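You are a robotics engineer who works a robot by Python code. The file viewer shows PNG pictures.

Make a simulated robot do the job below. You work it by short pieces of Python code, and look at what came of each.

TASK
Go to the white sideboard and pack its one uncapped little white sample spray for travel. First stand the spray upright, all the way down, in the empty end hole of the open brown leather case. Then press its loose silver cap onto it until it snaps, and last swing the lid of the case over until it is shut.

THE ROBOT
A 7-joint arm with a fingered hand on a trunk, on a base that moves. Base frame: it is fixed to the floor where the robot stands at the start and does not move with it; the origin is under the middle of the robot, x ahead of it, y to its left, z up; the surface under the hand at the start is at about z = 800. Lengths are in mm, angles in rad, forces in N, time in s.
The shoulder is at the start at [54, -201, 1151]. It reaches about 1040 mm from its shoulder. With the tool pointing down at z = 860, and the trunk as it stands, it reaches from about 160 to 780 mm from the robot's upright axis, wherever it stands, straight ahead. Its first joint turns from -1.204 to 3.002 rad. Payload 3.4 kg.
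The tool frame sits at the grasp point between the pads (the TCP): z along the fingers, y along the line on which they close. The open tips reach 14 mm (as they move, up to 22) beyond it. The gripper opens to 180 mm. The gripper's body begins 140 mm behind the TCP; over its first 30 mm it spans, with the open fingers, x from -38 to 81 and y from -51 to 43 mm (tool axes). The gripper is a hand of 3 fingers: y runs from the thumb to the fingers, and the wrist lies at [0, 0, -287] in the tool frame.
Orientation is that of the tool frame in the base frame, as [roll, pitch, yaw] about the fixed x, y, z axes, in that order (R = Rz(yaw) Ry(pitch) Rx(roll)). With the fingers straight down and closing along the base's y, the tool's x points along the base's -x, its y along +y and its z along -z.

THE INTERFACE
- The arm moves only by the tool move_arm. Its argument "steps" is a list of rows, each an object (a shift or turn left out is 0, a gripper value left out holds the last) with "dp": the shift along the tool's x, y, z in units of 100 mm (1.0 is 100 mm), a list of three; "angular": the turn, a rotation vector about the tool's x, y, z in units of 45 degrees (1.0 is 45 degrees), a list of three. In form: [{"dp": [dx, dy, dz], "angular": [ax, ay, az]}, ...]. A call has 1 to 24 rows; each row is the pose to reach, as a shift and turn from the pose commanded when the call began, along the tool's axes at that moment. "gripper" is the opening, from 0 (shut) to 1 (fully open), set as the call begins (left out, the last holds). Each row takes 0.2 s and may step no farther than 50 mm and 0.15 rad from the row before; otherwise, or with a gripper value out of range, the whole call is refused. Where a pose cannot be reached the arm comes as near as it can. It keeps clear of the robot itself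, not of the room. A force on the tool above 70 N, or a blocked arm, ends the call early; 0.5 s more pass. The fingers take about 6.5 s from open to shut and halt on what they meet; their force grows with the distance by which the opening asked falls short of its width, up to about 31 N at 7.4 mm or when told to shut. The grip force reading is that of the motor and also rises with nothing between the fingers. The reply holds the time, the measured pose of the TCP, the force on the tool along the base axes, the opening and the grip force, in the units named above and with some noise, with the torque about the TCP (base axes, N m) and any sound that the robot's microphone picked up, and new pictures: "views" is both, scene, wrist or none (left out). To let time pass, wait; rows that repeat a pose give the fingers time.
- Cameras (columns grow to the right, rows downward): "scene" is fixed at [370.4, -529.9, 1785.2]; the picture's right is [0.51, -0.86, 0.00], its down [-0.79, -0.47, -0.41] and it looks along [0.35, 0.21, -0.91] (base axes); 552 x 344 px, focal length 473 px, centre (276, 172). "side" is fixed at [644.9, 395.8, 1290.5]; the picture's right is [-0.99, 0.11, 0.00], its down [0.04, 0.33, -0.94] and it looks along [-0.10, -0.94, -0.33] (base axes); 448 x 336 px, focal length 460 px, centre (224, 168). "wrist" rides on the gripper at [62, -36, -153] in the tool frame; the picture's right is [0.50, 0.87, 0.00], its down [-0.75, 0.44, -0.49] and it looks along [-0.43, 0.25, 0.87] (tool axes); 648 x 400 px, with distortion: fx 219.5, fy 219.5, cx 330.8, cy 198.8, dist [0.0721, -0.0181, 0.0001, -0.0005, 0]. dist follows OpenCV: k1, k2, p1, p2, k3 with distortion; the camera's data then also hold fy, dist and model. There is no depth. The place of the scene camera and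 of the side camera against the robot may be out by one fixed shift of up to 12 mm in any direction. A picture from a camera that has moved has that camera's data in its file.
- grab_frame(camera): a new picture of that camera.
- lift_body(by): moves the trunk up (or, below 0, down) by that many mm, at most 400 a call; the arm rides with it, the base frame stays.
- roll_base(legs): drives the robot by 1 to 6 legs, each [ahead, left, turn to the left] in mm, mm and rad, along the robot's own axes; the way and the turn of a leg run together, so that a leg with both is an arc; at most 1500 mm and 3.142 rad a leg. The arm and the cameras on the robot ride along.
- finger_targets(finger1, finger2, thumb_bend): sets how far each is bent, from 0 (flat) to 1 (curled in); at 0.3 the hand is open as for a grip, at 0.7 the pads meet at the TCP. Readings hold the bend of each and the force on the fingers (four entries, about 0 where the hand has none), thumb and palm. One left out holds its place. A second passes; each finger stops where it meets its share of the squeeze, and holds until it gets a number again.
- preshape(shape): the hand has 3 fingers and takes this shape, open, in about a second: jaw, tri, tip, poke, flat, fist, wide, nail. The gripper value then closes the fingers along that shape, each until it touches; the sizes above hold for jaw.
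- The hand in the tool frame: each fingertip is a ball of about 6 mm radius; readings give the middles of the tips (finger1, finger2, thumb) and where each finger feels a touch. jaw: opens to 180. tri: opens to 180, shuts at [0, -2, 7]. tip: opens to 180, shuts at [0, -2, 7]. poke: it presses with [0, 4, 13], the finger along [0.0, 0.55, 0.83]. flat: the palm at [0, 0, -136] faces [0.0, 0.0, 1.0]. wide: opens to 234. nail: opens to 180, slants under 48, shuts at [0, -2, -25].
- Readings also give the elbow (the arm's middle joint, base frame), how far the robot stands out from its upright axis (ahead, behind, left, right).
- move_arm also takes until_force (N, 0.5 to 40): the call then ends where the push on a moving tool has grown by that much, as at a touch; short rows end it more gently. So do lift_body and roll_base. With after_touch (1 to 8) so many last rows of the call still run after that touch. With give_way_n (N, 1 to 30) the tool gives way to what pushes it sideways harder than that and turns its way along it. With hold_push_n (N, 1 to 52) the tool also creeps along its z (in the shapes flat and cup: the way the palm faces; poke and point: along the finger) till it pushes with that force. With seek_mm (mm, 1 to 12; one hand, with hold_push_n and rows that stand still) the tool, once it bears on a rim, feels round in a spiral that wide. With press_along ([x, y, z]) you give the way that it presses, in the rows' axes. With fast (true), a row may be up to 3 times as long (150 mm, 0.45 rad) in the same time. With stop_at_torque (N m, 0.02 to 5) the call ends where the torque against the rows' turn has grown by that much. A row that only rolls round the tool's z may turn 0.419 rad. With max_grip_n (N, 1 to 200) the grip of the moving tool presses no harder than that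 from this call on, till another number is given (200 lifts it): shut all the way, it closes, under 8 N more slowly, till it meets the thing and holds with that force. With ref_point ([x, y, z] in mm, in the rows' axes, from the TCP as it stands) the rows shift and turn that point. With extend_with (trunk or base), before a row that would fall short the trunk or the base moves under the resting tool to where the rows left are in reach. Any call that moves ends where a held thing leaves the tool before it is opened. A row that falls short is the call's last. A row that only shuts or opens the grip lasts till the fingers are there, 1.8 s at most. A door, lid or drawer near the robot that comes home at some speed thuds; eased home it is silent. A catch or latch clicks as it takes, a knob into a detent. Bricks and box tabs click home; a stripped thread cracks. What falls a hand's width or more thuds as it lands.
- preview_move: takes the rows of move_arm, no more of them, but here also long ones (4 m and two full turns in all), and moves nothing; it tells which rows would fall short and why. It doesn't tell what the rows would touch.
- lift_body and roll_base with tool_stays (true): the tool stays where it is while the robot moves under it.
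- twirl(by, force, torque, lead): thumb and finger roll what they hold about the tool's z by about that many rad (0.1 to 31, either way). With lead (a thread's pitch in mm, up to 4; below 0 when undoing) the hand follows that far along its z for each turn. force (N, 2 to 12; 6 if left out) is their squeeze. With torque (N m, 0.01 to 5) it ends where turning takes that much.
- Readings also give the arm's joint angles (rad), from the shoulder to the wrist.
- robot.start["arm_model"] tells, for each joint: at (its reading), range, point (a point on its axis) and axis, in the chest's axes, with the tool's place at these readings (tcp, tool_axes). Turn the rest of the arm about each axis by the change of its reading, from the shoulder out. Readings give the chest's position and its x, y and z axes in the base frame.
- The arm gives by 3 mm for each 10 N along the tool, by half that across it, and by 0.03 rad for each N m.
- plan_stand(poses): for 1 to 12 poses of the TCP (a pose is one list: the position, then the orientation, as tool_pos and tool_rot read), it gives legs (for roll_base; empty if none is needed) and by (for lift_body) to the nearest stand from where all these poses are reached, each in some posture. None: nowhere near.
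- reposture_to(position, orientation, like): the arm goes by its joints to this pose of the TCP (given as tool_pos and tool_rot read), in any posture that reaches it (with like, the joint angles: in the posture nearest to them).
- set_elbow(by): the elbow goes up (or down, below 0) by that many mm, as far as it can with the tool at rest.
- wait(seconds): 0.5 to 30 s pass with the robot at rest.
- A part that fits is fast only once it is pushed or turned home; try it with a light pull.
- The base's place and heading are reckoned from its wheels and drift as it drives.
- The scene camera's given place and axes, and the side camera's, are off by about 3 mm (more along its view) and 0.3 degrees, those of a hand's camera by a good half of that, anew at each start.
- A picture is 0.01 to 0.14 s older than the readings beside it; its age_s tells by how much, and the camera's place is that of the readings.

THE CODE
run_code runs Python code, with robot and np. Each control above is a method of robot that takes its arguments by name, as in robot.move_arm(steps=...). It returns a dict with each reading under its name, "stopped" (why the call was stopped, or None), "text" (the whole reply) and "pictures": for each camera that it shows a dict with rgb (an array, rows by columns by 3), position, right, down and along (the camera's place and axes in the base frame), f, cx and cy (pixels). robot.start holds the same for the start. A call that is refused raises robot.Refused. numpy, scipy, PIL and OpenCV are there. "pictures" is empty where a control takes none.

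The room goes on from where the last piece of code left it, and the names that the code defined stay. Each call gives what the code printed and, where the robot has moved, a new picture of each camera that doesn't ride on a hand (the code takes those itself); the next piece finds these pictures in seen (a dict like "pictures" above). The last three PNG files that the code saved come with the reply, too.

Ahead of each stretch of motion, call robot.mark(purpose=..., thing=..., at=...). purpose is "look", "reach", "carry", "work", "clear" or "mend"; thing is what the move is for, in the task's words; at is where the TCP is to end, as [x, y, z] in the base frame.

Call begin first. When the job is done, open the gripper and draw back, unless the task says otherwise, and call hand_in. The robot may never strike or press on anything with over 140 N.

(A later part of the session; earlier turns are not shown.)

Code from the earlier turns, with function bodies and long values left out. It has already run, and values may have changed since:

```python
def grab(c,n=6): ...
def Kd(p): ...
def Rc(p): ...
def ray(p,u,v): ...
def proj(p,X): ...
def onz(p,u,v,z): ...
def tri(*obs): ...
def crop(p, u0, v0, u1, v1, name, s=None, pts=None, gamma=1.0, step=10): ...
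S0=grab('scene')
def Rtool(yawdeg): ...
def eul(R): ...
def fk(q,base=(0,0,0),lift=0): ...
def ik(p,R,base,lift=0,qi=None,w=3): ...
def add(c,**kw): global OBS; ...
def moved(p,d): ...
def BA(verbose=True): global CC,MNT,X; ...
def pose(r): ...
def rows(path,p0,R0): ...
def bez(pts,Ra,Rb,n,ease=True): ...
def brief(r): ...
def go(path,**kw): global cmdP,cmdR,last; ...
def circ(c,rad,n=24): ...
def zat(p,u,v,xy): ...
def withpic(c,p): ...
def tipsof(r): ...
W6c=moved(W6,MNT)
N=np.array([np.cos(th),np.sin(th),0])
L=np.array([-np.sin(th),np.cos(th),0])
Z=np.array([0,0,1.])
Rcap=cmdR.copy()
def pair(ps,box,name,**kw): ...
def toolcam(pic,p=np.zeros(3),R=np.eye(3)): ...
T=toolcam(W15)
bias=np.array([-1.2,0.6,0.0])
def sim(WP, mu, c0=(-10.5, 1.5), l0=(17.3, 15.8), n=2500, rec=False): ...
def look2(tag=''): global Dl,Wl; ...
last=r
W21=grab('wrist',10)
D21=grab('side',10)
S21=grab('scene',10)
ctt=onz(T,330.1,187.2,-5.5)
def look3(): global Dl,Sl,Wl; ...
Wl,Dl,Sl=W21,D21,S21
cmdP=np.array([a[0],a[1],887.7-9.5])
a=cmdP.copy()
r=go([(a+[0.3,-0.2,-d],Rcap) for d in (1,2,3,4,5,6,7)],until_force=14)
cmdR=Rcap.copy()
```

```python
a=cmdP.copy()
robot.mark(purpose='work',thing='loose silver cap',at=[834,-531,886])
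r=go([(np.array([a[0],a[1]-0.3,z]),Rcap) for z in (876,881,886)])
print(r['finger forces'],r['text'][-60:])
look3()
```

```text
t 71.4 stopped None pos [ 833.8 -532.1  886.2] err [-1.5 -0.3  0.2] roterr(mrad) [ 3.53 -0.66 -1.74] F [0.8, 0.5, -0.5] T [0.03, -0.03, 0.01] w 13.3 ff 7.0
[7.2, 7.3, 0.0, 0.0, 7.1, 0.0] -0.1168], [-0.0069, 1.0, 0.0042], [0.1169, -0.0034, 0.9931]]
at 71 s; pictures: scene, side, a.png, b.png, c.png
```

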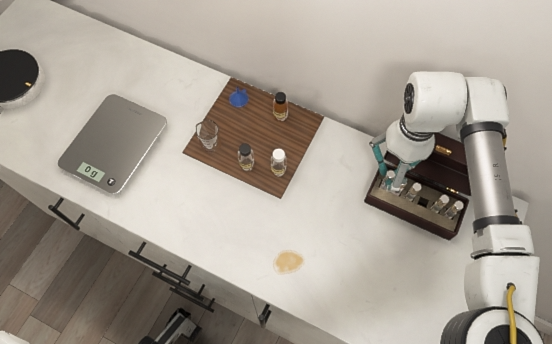

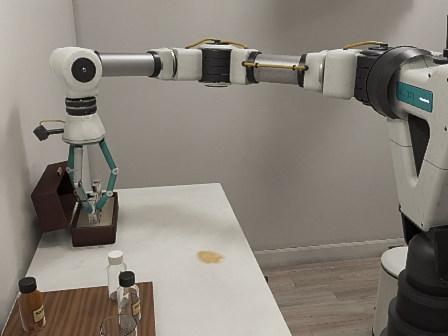

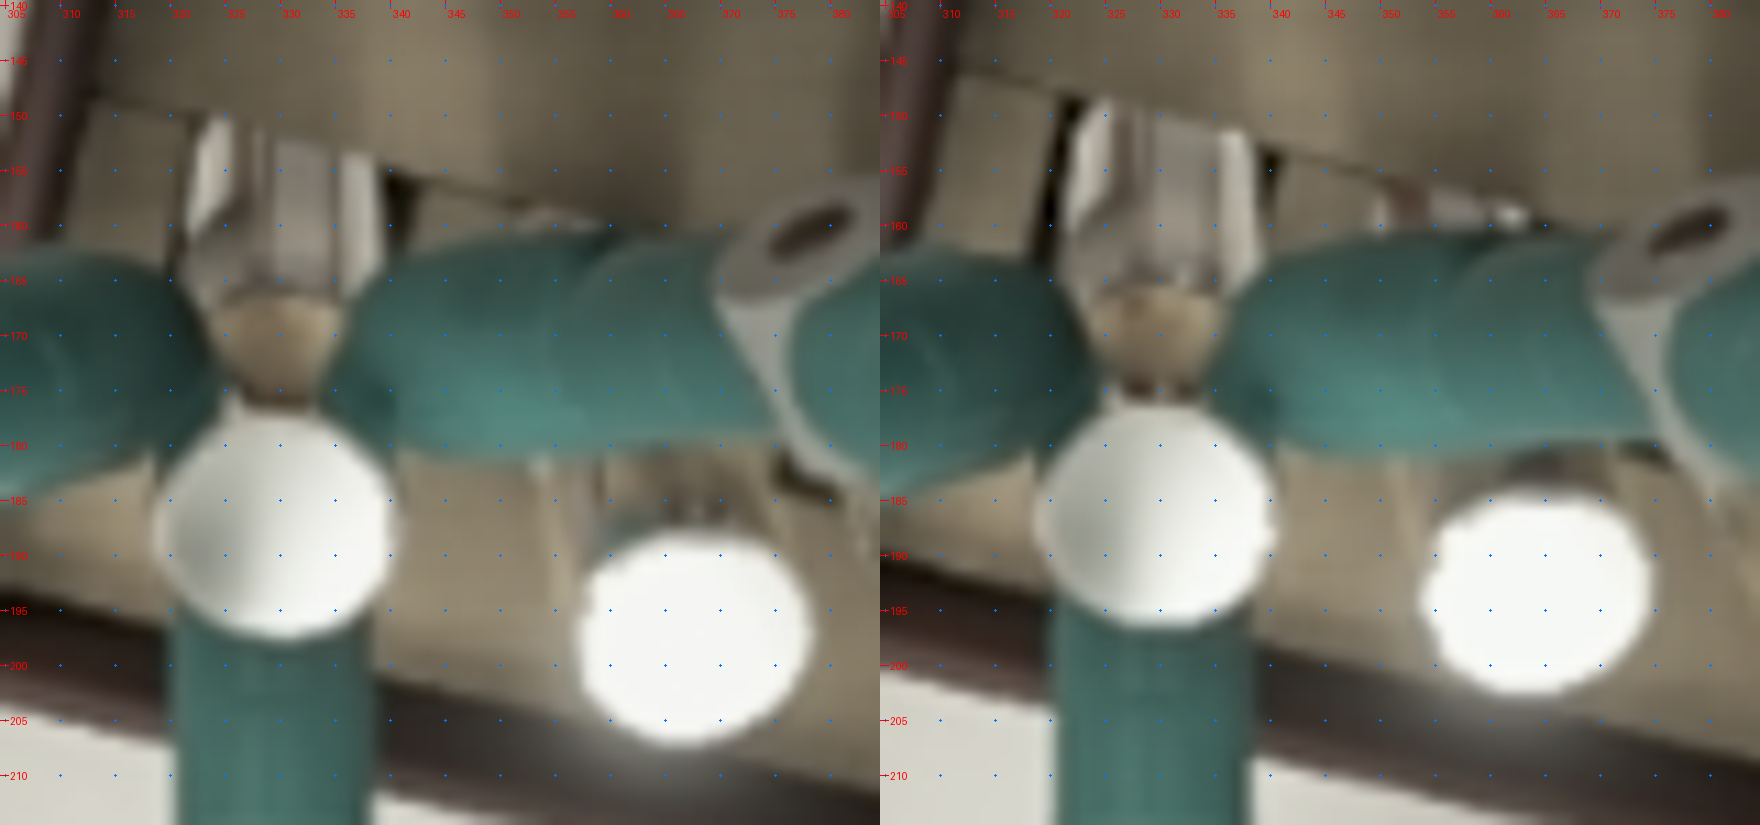

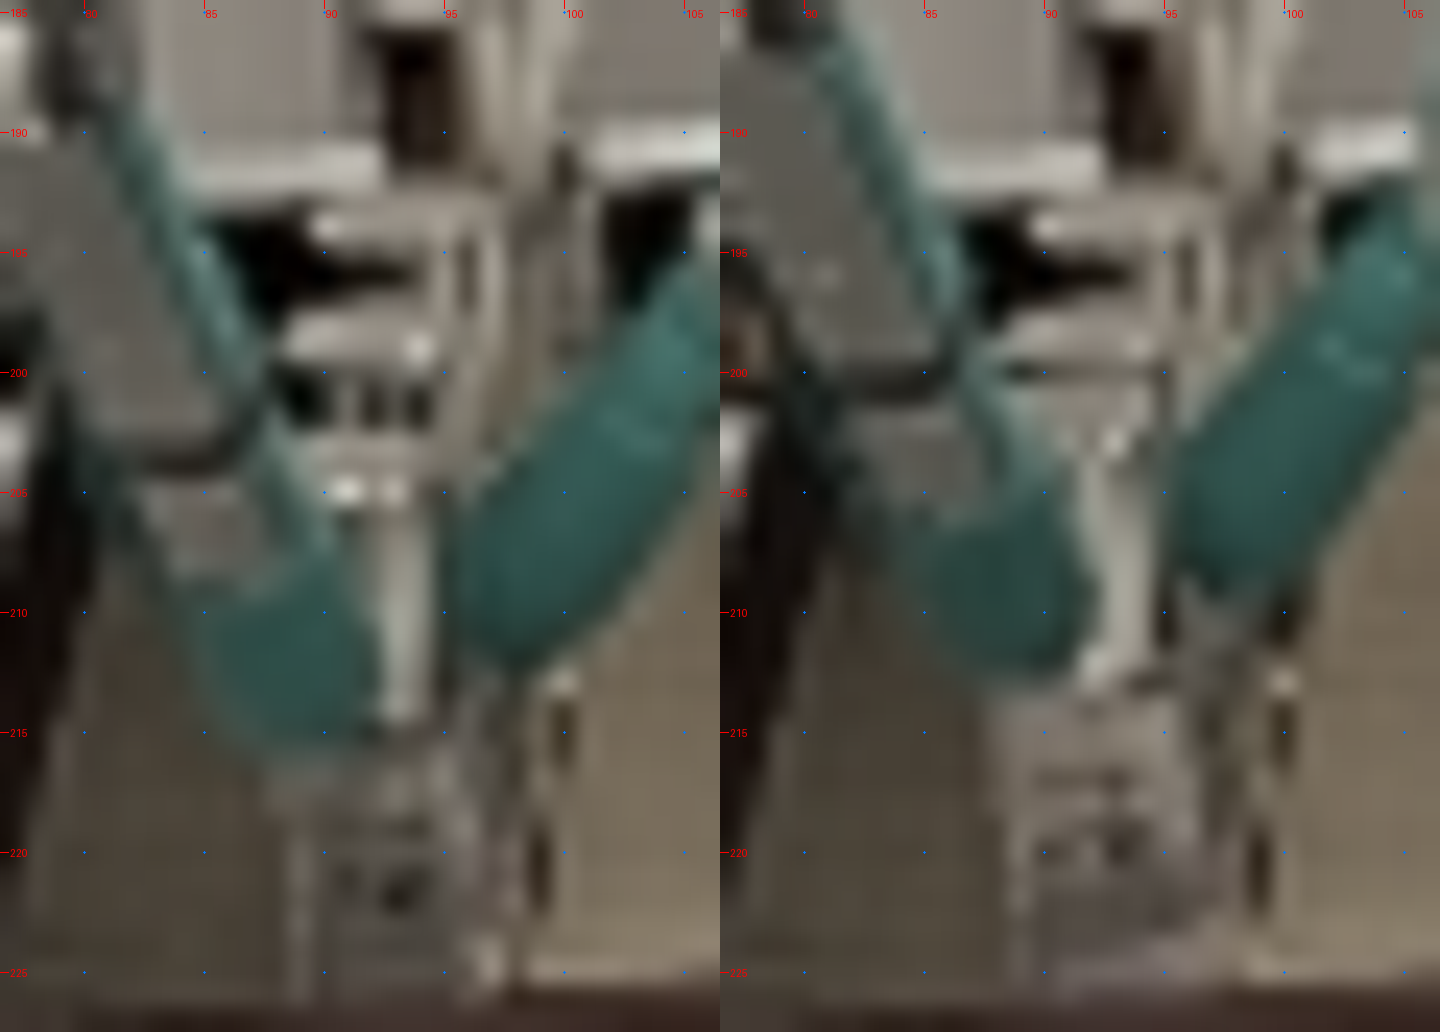

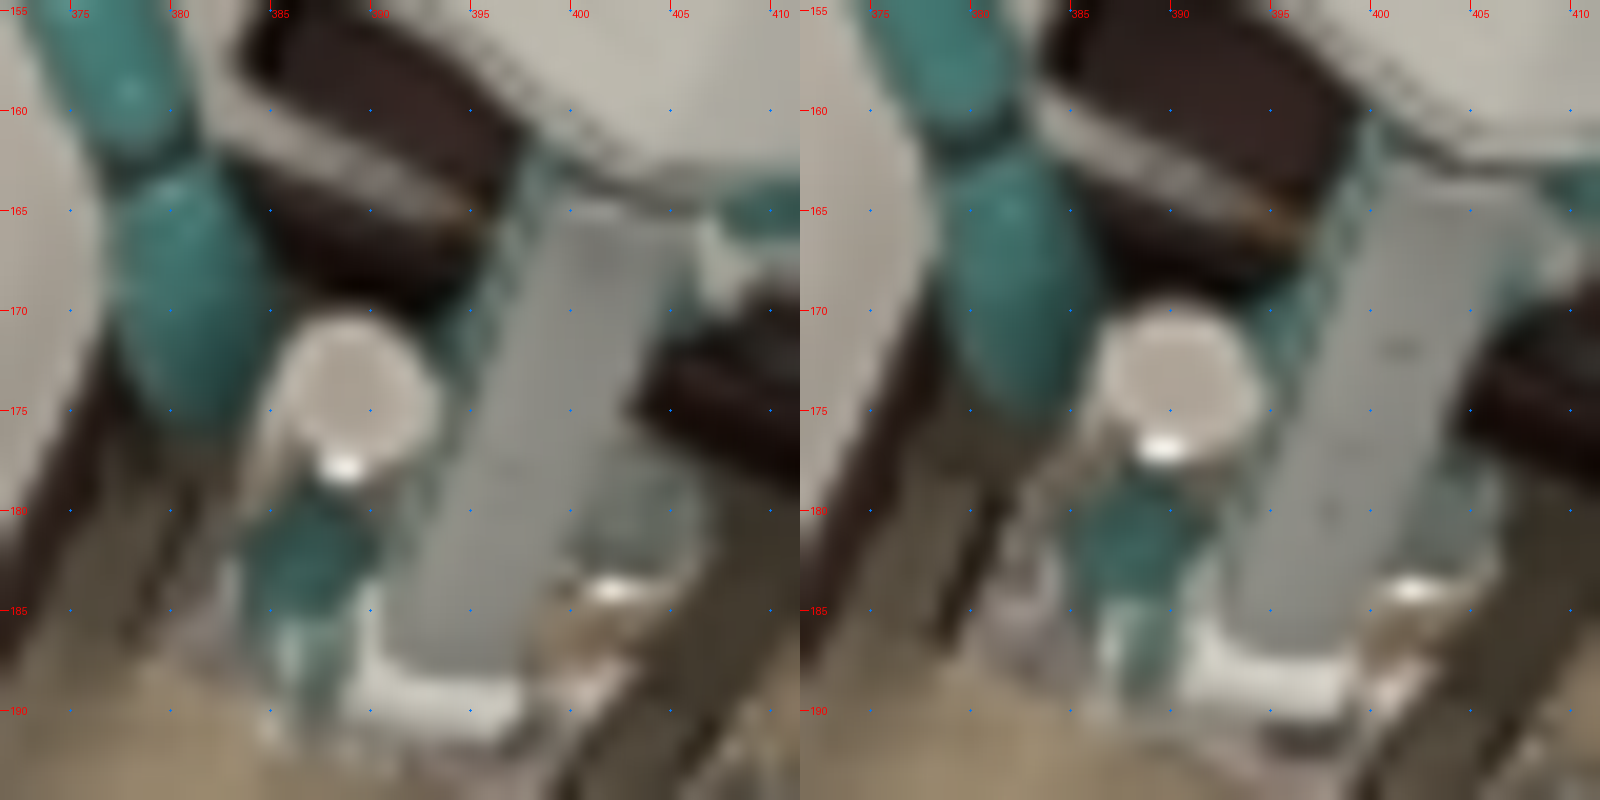

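```python
a=cmdP.copy()
r=go([(np.array([a[0],a[1]+0.5,z]),Rcap) for z in (883.5,881.5,880,879)])
robot.mark(purpose='clear',thing='loose silver cap',at=[833,-531,925])
a=cmdP.copy()
r=go([(a+[0,0,0.7],Rcap)]*2+[(a+[0,0,d],Rcap) for d in (2,8,24,46)],gripper=0.15)
W30=grab('wrist',8);D30=grab('side',8);S30=grab('scene',8);r30=r
W30c=toolcam(W30,cmdP+bias,pose(r)[1])
crop(W30c,290,80,560,225,'a.png',s=7,gamma=.6)
crop(D30,20,150,130,255,'b.png',gamma=.7)
crop(W6c,470,105,570,160,'c.png',gamma=.6,step=5)
```

```text
t 72.4 stopped None pos [ 833.9 -531.1  881.4] err [-1.4  0.2  2.4] roterr(mrad) [ 3.53 -0.66 -1.74] F [-0.2, 0.9, 2.3] T [-0.01, 0.0, 0.01] w 13.3 ff 7.4
t 75.1 stopped None pos [ 836.  -528.7  926.1] err [0.7 2.6 1.1] roterr(mrad) [ 3.53 -0.66 -3.74] F [0.2, 0.5, 0.4] T [0.03, -0.05, -0.03] w 26.5 ff 0.1
at 75 s; pictures: scene, side, a.png, b.png, c.png
```

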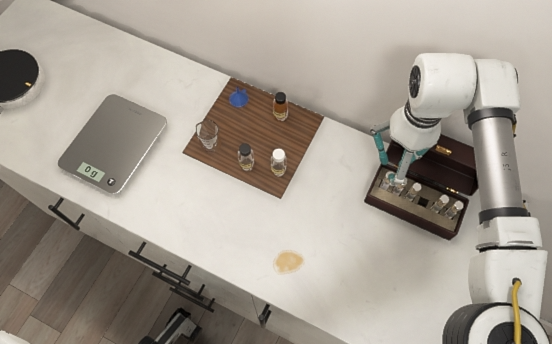

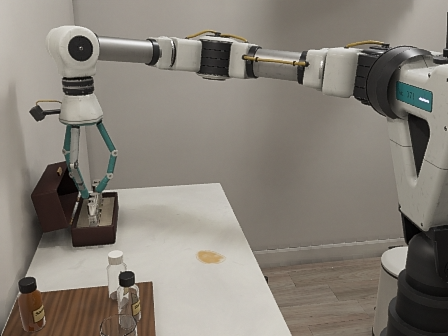

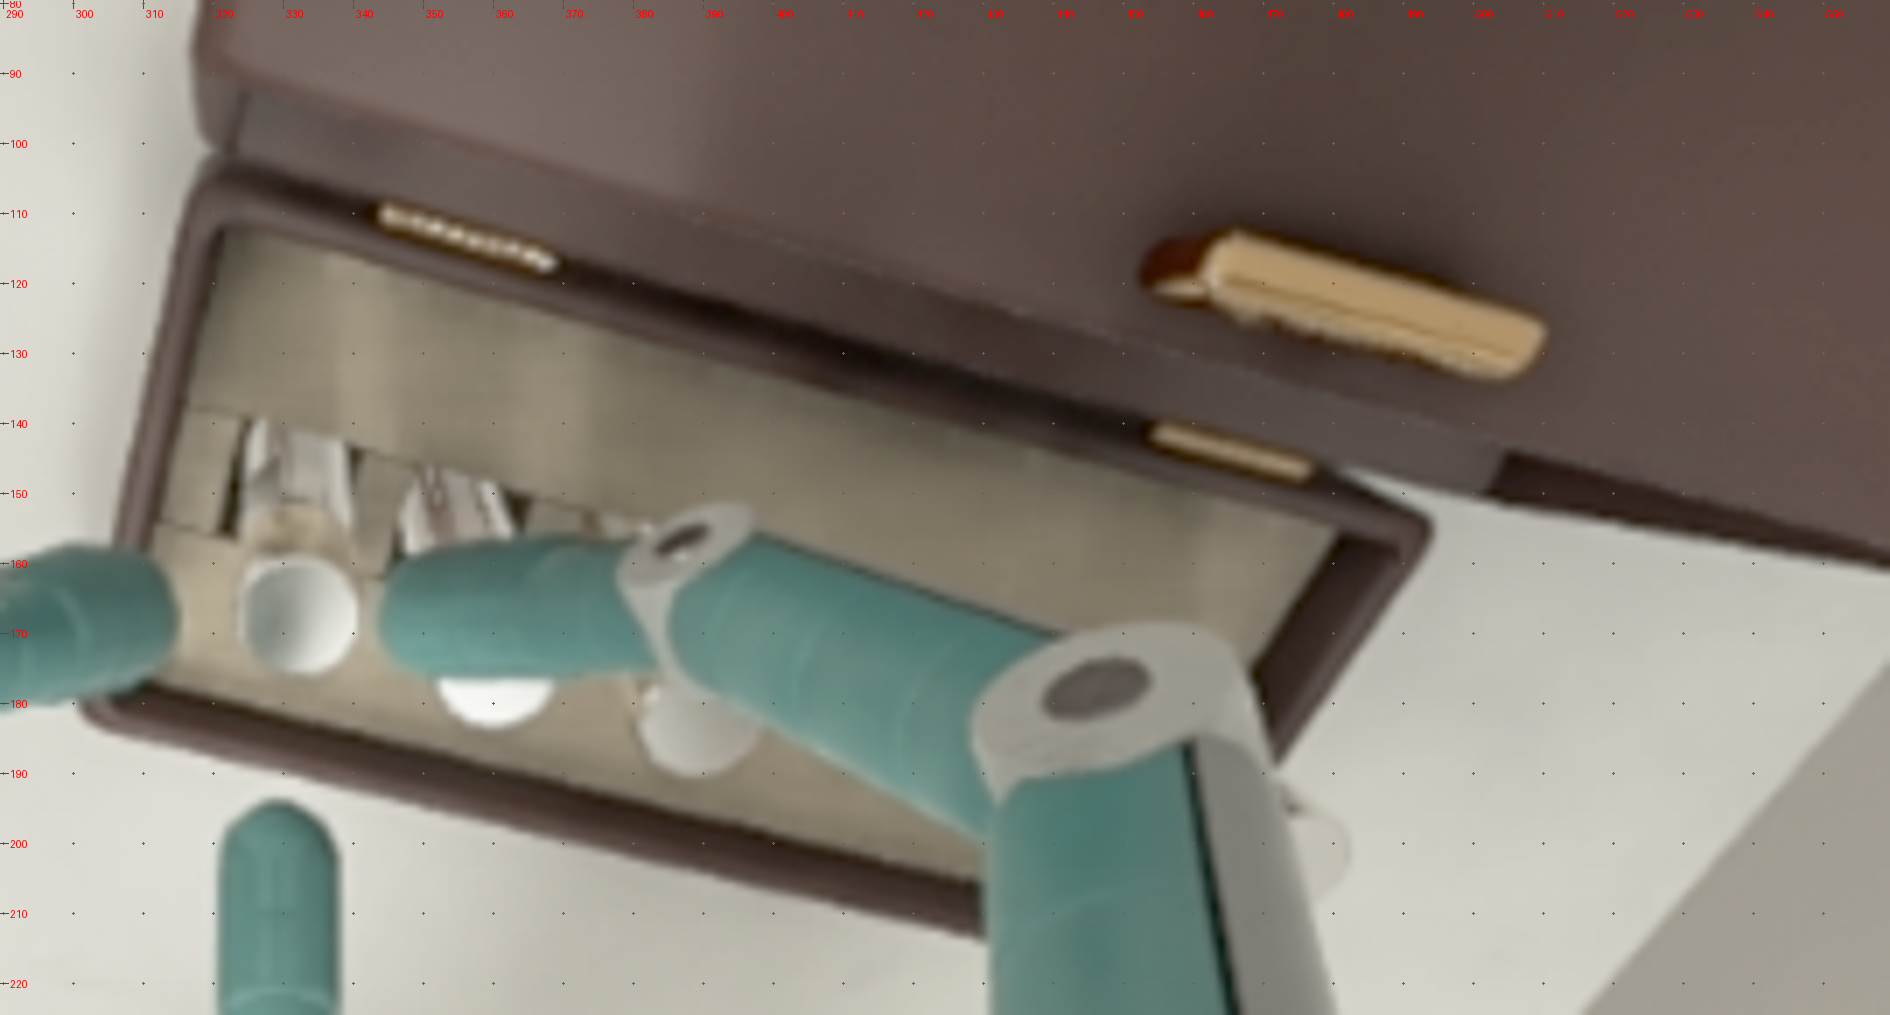

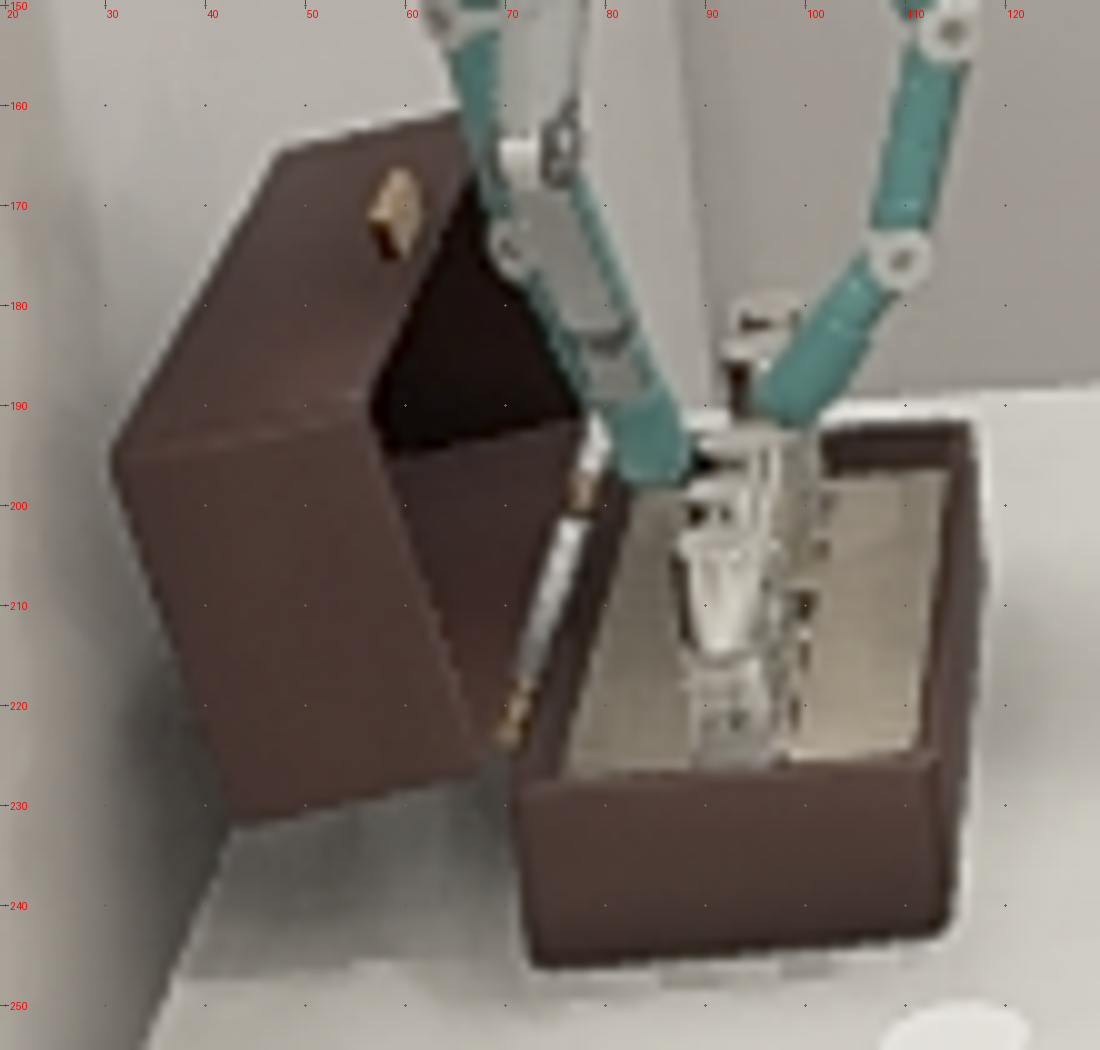

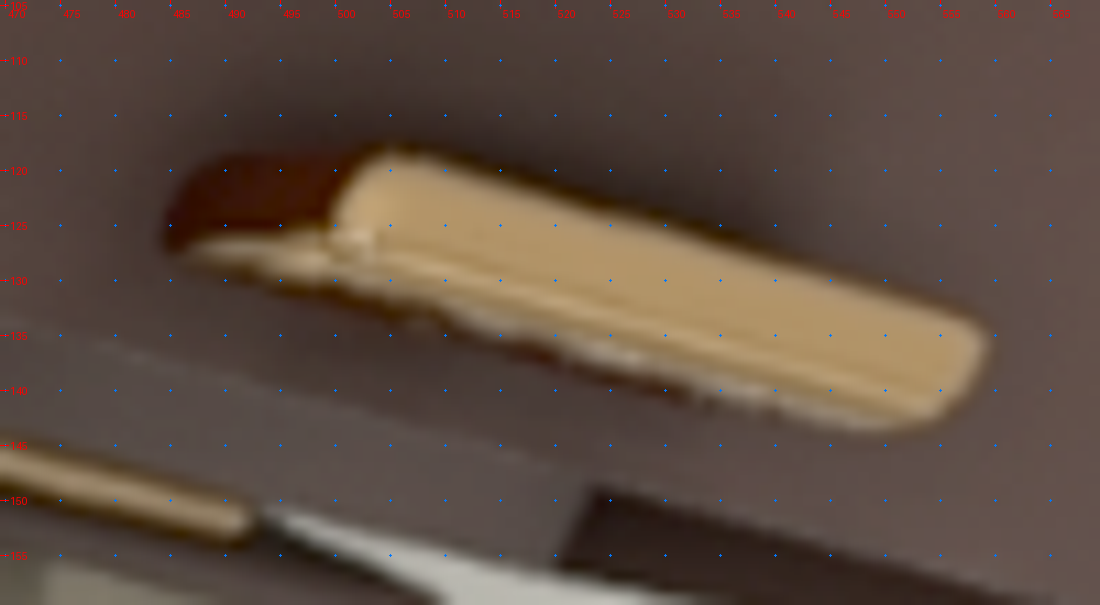

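```python
W30r=moved(W30,MNT)
h1=tri((W30r,356.3,113.6),(CC['S'],399,166.9),(CC['W1'],260.6,218.7),(CC['D'],70.7,220.8),(W6c,357.5,115.5));print('hinge1',h1)
h2=tri((W30r,465.4,143.9),(CC['S'],452,190),(CC['W1'],205.3,198.4),(CC['D'],77.6,198.8),(CC['W5'],468.6,131),(W6c,479.5,149));print('hinge2',h2)
tt=tri((W30r,486.3,122.8),(CC['S'],443.6,148.7),(CC['W1'],209,247.6),(CC['D'],58,169),(CC['W5'],493,100.5),(W6c,529.5,130.3));print('tabtop',tt)
tl=tri((W30r,463,116.5),(CC['W5'],470.3,94.6),(W6c,501.5,122.3),(CC['S'],436.3,145.5),(CC['W1'],217.7,250),(CC['D'],57.3,171));print('tabL',tl)
tb=tri((W30r,453.5,117.3),(CC['W5'],461,96),(W6c,486.3,123.2),(CC['D'],58.4,175.3));print('tabLbase',tb)
O=(h1[0]+h2[0])/2
for nm in ['lidrimL','lidrimR','lidtopL','lidtopR','baseFLbot','baseFRbot','baseBLtop','baseBRtop','hole1','hole4','cap2top','cap6top']:
    d=X[nm]-O;print(nm,np.array([d@N,d@L,d[2]]))
for nm,q in [('h1',h1),('h2',h2),('tt',tt),('tl',tl),('tb',tb)]:
    d=q[0]-O;print(nm,np.array([d@N,d@L,d[2]]))
for px in [(528,202),(324,116.5),(384,142),(486,183.5)]:
    d=onz(CC['S'],*px,800)-O;print('back edge',np.array([d@N,d@L]))
print(O)
crop(S0,460,150,552,344,'a.png',gamma=.8)
crop(CC['W5'],440,0,648,200,'b.png',gamma=.6)
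crop(CC['W1'],0,0,160,130,'c.png',gamma=.8)
```

```text
hinge1 (array([ 882.14, -542.51,  844.44]), array([0.97, 0.29, 0.22, 0.58, 1.12]))
hinge2 (array([ 889.99, -662.37,  845.71]), array([1.47, 0.14, 1.23, 0.2 , 0.51, 0.33]))
tabtop (array([ 910.86, -601.2 ,  943.84]), array([1.  , 0.38, 0.39, 0.8 , 0.34, 1.06]))
tabL (array([ 909.44, -586.14,  944.25]), array([1.25, 0.41, 1.1 , 0.44, 0.84, 0.99]))
tabLbase (array([ 907.94, -586.67,  934.73]), array([0.89, 0.36, 0.81, 0.2 ]))
lidrimL [15.7  96.98 88.91]
lidrimR [ 15.33 -98.74  88.89]
lidtopL [66.45 98.37 80.26]
lidtopR [ 66.24 -98.66  79.7 ]
baseFLbot [-89.73  98.74 -44.38]
baseFRbot [-88.3  -99.45 -47.68]
baseBLtop [-3.49 99.47 -1.  ]
baseBRtop [ -3.14 -98.76  -2.4 ]
hole1 [-46.65  74.19 -14.26]
hole4 [-46.18 -15.12 -15.36]
cap2top [-46.84  44.31  41.54]
cap6top [-47.09 -73.86  41.28]
h1 [ 0.57 60.06 -0.63]
h2 [ -0.57 -60.06   0.63]
tt [24.81 -0.62 98.77]
tl [24.53 14.51 99.18]
tb [23.   14.09 89.65]
back edge [  70.58 -227.38]
back edge [ 69.95 265.37]
back edge [ 69.28 111.53]
back edge [  72.58 -131.8 ]
[ 886.07 -602.44  845.07]
at 75 s; pictures: a.png, b.png, c.png
```

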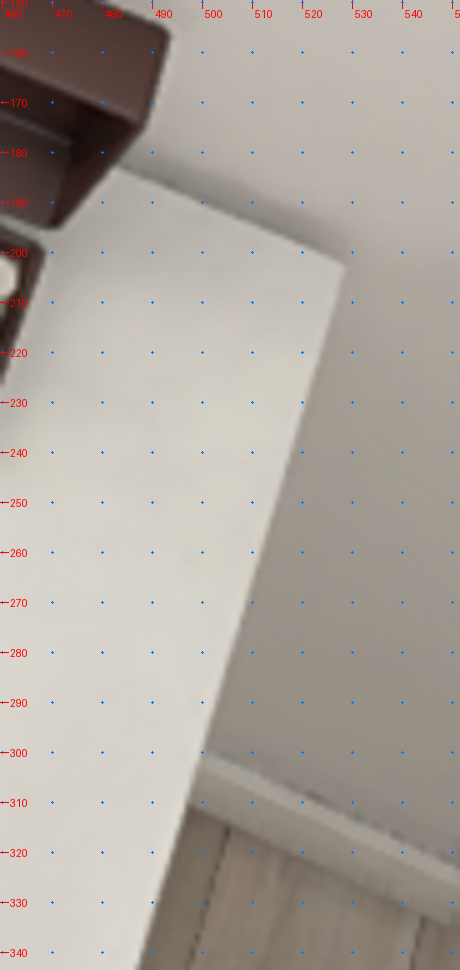

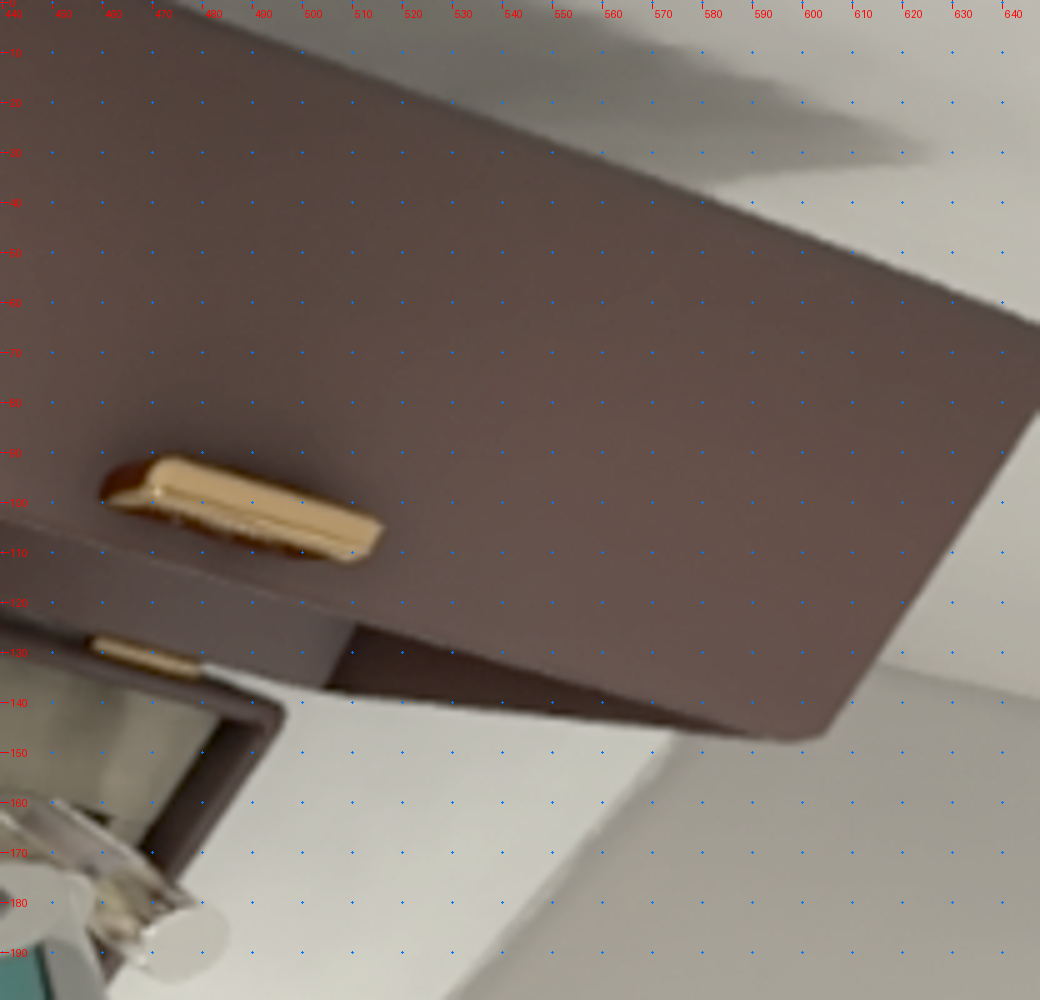

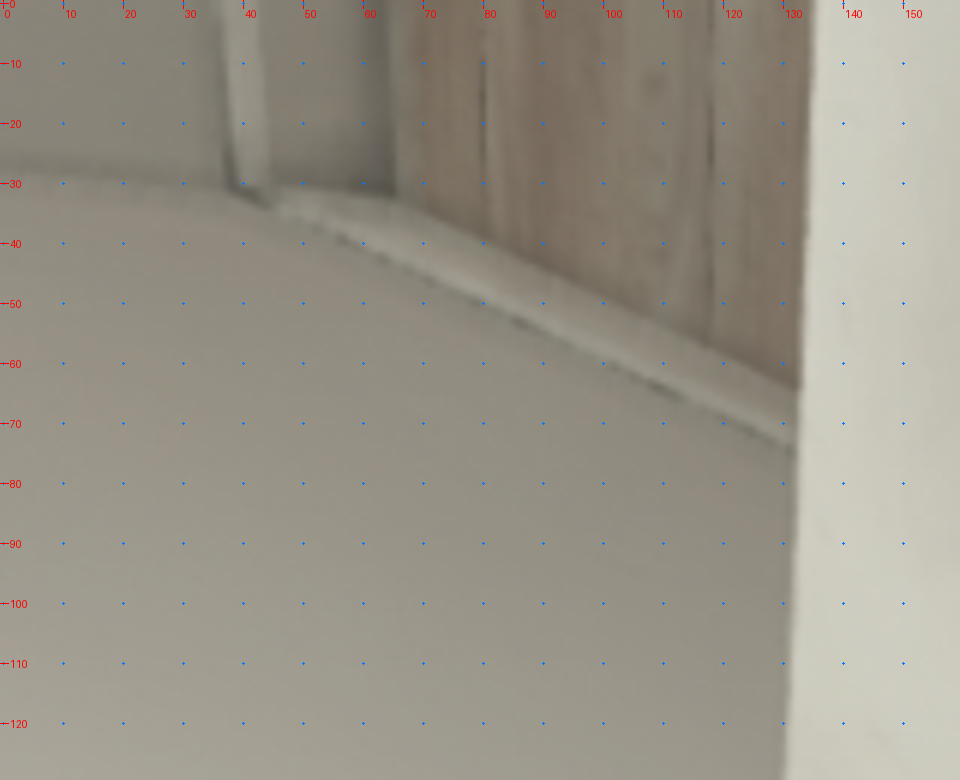

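```python
def cs_(p): d=np.array(p)-O;return np.array([d@N,d@L,d[2]])
for c,px in [('S',(497,310)),('S',(551,333.5)),('W1',(132,64.5)),('W1',(66,32.5))]: print(c,cs_(onz(CC[c],*px,0)))
A=[];b=[]
for c,px in [('D',(87.5,150)),('D',(89.8,188)),('W1',(5,28.5)),('W1',(35,31)),('W5',(640,137.5))]:
    o,w=ray(CC[c],*px);n_=np.array([-w[1],w[0]]);n_/=np.linalg.norm(n_);A.append(n_);b.append(n_@o[:2])
    print(c,[cs_(o+w*(yy-o[1])/w[1])[0].round(0) for yy in (-1500,-1700,-1900)])
print('corner on floor',onz(CC['W1'],65,32.5,0))
def lidaxes(phi):
    f=np.radians(phi);return -N*np.cos(f)+Z*np.sin(f), N*np.sin(f)+Z*np.cos(f)
def handpose(phi,psi,cfg,a=98.3,b=7.3,yoff=-2.6):
    ea,eb=lidaxes(phi);ha,hb=lidaxes(psi)
    z=-ha;y=-hb if cfg=='A' else hb
    R=np.c_[np.cross(y,z),y,z]
    return O+ea*a+eb*b-R@np.array([0,yoff,7]),R
for cfg,ps0 in (('A',85),('B',95)):
    path=[(handpose(100,ps0,cfg)[0]+[0,0,25],handpose(100,ps0,cfg)[1])]+[handpose(ph,17+(ps0-17)*ph/100,cfg) for ph in np.linspace(100,0,11)]
    print(cfg,robot.preview_move(steps=rows(path,cmdP,cmdR))['text'])
    q=np.array(last['joint angles'])
    for p,R in path[::2]+[path[-1]]:
        q,e=ik(p,R,(163,-319,0.007),qi=q);print(p,q,round(e,1),fk(q,(163,-319,0.007))[2][3])
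```

```text
S [  68.73 -504.16 -845.07]
S [  74.75 -699.44 -845.07]
W1 [  71.75 -757.07 -845.07]
W1 [   69.37 -1010.57  -845.07]
D [np.float64(64.0), np.float64(88.0), np.float64(111.0)]
D [np.float64(71.0), np.float64(95.0), np.float64(120.0)]
W1 [np.float64(40.0), np.float64(117.0), np.float64(194.0)]
W1 [np.float64(38.0), np.float64(115.0), np.float64(192.0)]
W5 [np.float64(79.0), np.float64(92.0), np.float64(105.0)]
corner on floor [ 1033.22 -1608.63     0.  ]
A every row is in reach
fingertips at the last pose, as now bent (base frame): [[784.0, -626.0, 842.0], [782.0, -593.0, 842.0], [792.0, -609.0, 871.0]]
[ 907.06 -600.86  972.36] [ 1.81  0.62 -1.48  0.83 -1.62  1.67  0.15] 0.0 [ 549.17 -713.83 1194.69]
[ 889.38 -602.19  949.69] [ 1.76  0.78 -1.47  1.14 -1.65  1.54  0.29] 0.0 [ 515.67 -764.71 1176.68]
[ 854.04 -604.85  945.15] [ 1.72  1.02 -1.44  1.57 -1.76  1.33  0.49] 0.0 [ 449.48 -828.92 1162.11]
[ 822.23 -607.24  928.87] [ 1.64  1.21 -1.44  1.89 -1.97  1.11  0.69] 0.0 [ 384.54 -868.39 1147.65]
[ 797.69 -609.09  902.73] [ 1.52  1.36 -1.47  2.14 -2.36  0.9   0.98] 0.1 [ 332.62 -888.41 1135.06]
[ 783.36 -610.16  869.78] [ 0.36  1.31 -0.46  2.26 -2.86  0.81  1.12] 0.8 [ 276.54 -887.69 1048.46]
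[ 780.61 -610.37  851.93] [-0.1   0.88  0.07  2.22 -2.86  0.67  0.64] 0.1 [ 199.28 -817.9   905.84]
B would fall short: row 1, 2, 3 (row 1: joint 7 at its end (1 is at the shoulder); short by 10.0 mm and 0.14 rad; another posture of the arm reaches the last pose; with extend_with the robot looks for a place from which the rows are in reach)
fingertips at the last pose, as now bent (base frame): [[789.0, -592.0, 866.0], [792.0, -626.0, 866.0], [782.0, -610.0, 837.0]]
[ 913.45 -600.38  972.36] [ 1.83  0.52 -1.56  0.68 -1.57  1.76 -3.  ] 29.0 [ 565.75 -679.73 1203.01]
[ 895.59 -601.73  950.49] [ 1.8   0.63 -1.54  0.85 -1.57  1.66 -2.98] 0.0 [ 547.33 -718.01 1189.54]
[ 859.64 -604.43  947.4 ] [ 1.77  0.93 -1.49  1.41 -1.67  1.43 -2.72] 0.0 [ 474.73 -807.52 1174.66]
[ 826.88 -606.89  932.33] [ 1.7   1.16 -1.49  1.81 -1.88  1.17 -2.51] 0.0 [ 402.77 -859.05 1156.92]
[ 801.18 -608.82  907.06] [ 1.58  1.33 -1.51  2.09 -2.26  0.93 -2.22] 0.1 [ 341.78 -885.63 1140.71]
[ 785.55 -610.    874.63] [ 0.78  1.38 -0.89  2.27 -2.86  0.82 -1.9 ] 1.0 [ 295.97 -892.78 1087.11]
[ 782.12 -610.26  856.91] [-0.09  0.9   0.06  2.22 -2.86  0.68 -2.48] 0.2 [ 203.46 -822.12  910.79]
at 75 s; pictures: scene, side
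```

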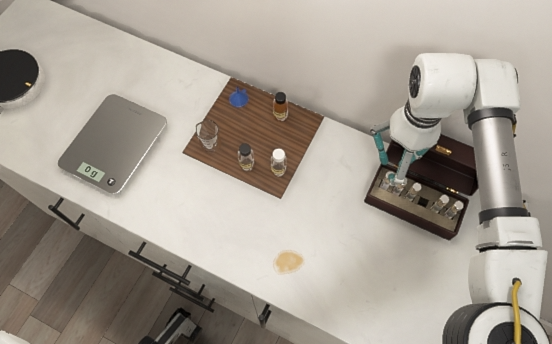

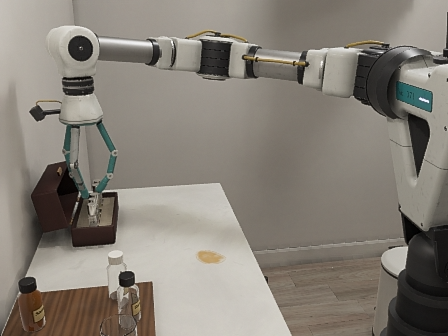

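```python
pg_,Rg_=handpose(100,83,'A',a=98.0)
pre=pg_-Rg_[:,2]*20
a=cmdP.copy();n=13
P_=bez([a,a+[0,-5,45],pre+[-35,5,22]-bias,pre-bias],cmdR,Rg_,n)
R_=bez([a,a],cmdR,Rg_,11,ease=False)
path=[(P_[i][0],R_[min(i,10)][1]) for i in range(n)]
cd=np.array([.866,-.5,0]);cl=np.array([.5,.866,0])
body=np.array([cd*105+[0,0,-185],cd*98+cl*14+[0,0,-160],cd*98-cl*14+[0,0,-160],[0,-65,-68],[56,33,-68],[-56,33,-68]])
for p,R in path: print(cs_(p),max(cs_(p+R@b_)[0] for b_ in body).round(0))
if max(cs_(p+R@b_)[0] for b_ in body for p,R in path)<79:
    robot.mark(purpose='reach',thing='lid of the case',at=pg_.tolist())
    r=go(path,gripper=0.115)
    W31=grab('wrist',8);D31=grab('side',8);S31=grab('scene',8);r31=r
    def tabpts(phi):
        ea,eb=lidaxes(phi)
        return np.array([O+ea*a_+eb*b_+L*l_ for a_ in (90.3,101.5) for b_ in (4.8,9.8) for l_ in (-15.4,14.6)])
    crop(toolcam(W31,cmdP+bias,pose(r)[1]),280,125,380,215,'a.png',step=5,gamma=.6,pts=tabpts(100))
    crop(withpic('D',D31),10,100,110,200,'b.png',gamma=.7,pts=np.vstack([tabpts(100),tipsof(r)]))
```

```text
[-45.14  73.68  86.08] 57.0
[-44.34  71.21  93.66] 57.0
[-42.55  66.89 101.91] 56.0
[-39.49  60.56 110.07] 55.0
[-35.05  52.4  117.46] 54.0
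[-29.3   42.97 123.54] 54.0
[-22.44  33.04 127.9 ] 55.0
[-14.79  23.46 130.35] 55.0
[ -6.79  15.04 130.9 ] 54.0
[  1.09   8.34 129.79] 58.0
[  8.39   3.61 127.48] 65.0
[ 14.66   0.73 124.55] 71.0
[ 19.49  -0.69 121.73] 76.0
t 78.7 stopped None pos [ 904.6 -601.8  967.3] err [-0.95 -0.13  0.5 ] roterr(mrad) [ 0.03 -0.42  3.75] F [0.6, -0.5, 0.6] T [-0.03, 0.03, 0.02] w 18.5 ff 0.0
at 79 s; pictures: scene, side, a.png, b.png
```

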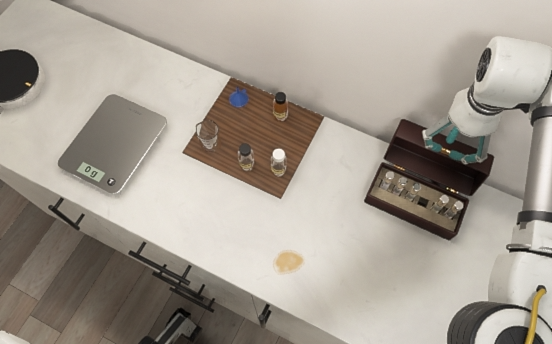

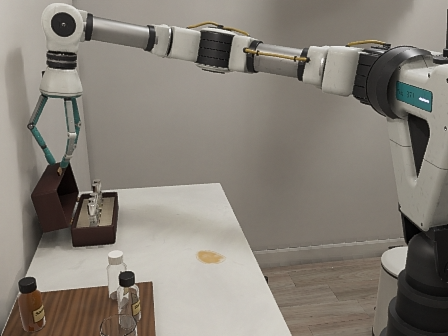

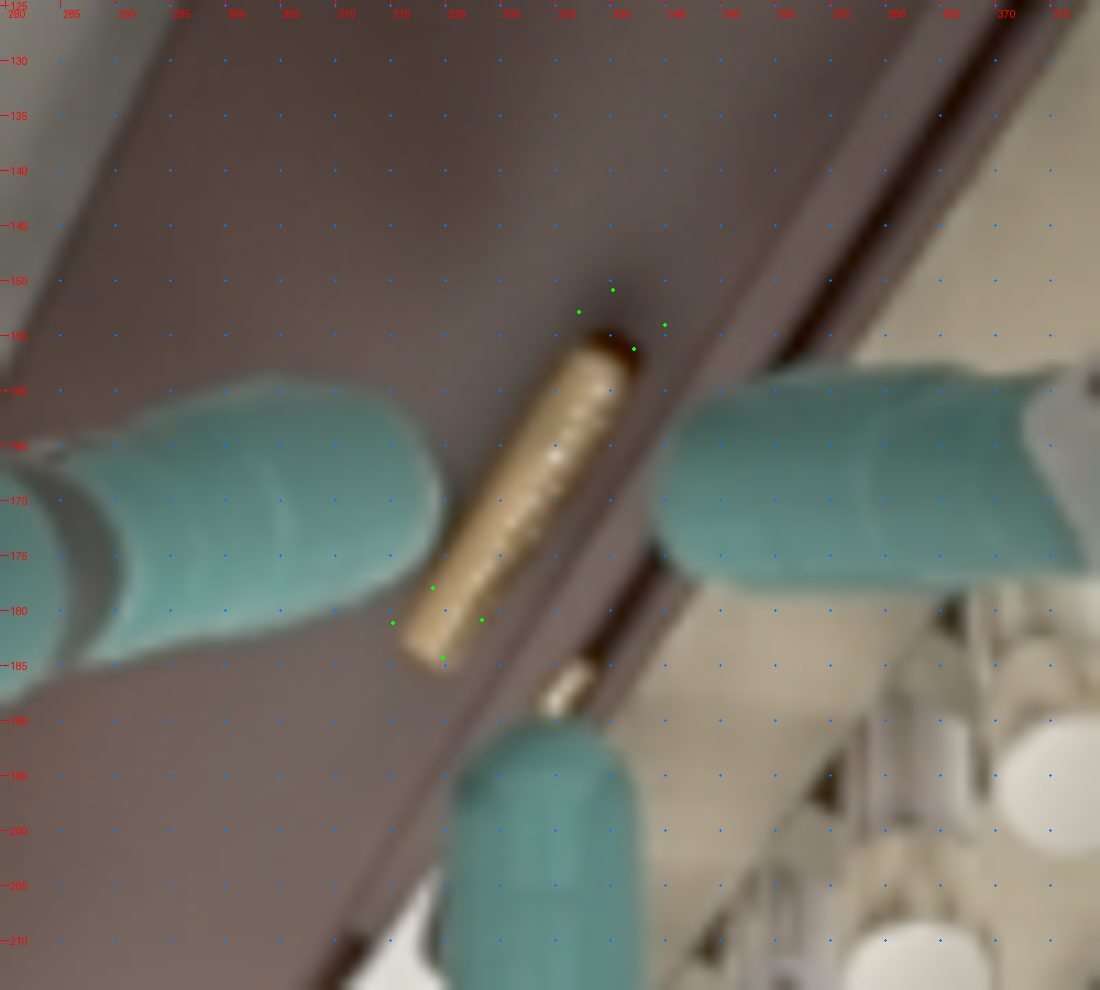

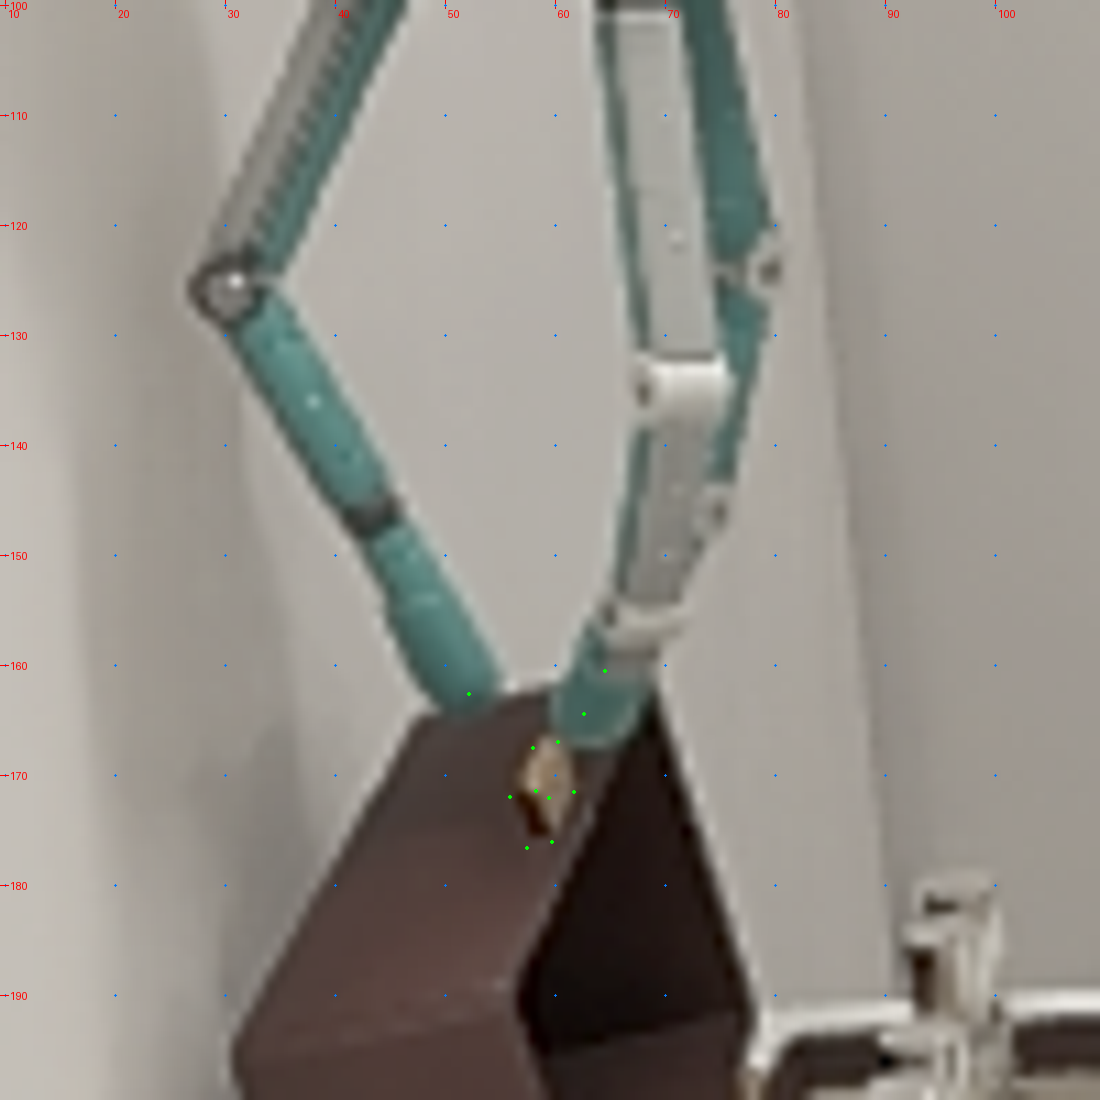

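```python
off=-bias+L*1.5-N*0.5
a=cmdP.copy()
r=go([(pg_+off-Rg_[:,2]*d,Rg_) for d in (15,10,6,3,1,0)],until_force=2.5,gripper=0.08)
if r['stopped']: cmdR=Rg_;cmdP=cmdP-bias
print(r['finger forces'],r['fingertips'],r.get('touch'))
Wa=grab('wrist',6);Da=grab('side',6)
if not r['stopped']:
    r=go([(cmdP,cmdR)]*2,gripper=0,max_grip_n=5)
    print(r['finger forces'],r['fingertips'],r.get('touch'))
def lidco(r,phi,key='fingertips'):
    p,R=pose(r);ea,eb=lidaxes(phi)
    return [None if t is None else np.round([(p+R@np.array(t)-O)@e for e in (ea,eb,L)],1).tolist() for t in (r.get(key) or [])]
print(lidco(r,100),lidco(r,100,'touch'))
Wl=grab('wrist',6);Dl=grab('side',6)
pair([Wa,Wl],(295,145,365,215),'a.png',s=12,step=5,gamma=.6)
pair([Da,Dl],(25,140,85,205),'b.png',s=14,gamma=.7)
```

```text
t 80.3 stopped None pos [ 905.3 -599.7  950.5] err [-2.07  0.33  3.55] roterr(mrad) [ 0.03 -0.42  3.75] F [-0.1, -0.6, 2.3] T [-0.02, 0.05, 0.0] w 14.8 ff 0.0
[1.4, 0.8, 0.0, 0.0, 0.0, 0.0] [[11.4, 7.2, 7.1], [-11.9, 7.0, 7.0], [-0.3, -13.1, 7.0]] [[12.3, 4.6, 15.3], [-12.0, 4.8, 15.1], None]
t 81.6 stopped None pos [ 905.  -599.4  950.2] err [-2.37  0.63  3.25] roterr(mrad) [-0.12  1.58  3.75] F [-2.0, 1.4, 2.1] T [0.02, 0.03, 0.0] w 6.0 ff 5.6
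[0.0, 0.0, 0.1, 0.0, 5.0, 0.0] [[4.8, 3.9, 7.4], [-5.6, 4.4, 6.8], [-0.1, -10.8, 7.4]] [None, None, [0.4, -6.7, 5.6]]
[[98.6, -1.0, -3.2], [99.1, -1.7, 7.2], [102.9, 13.0, 1.8]] [None, None, [103.4, 8.6, 1.2]]
at 82 s; pictures: scene, side, a.png, b.png
```

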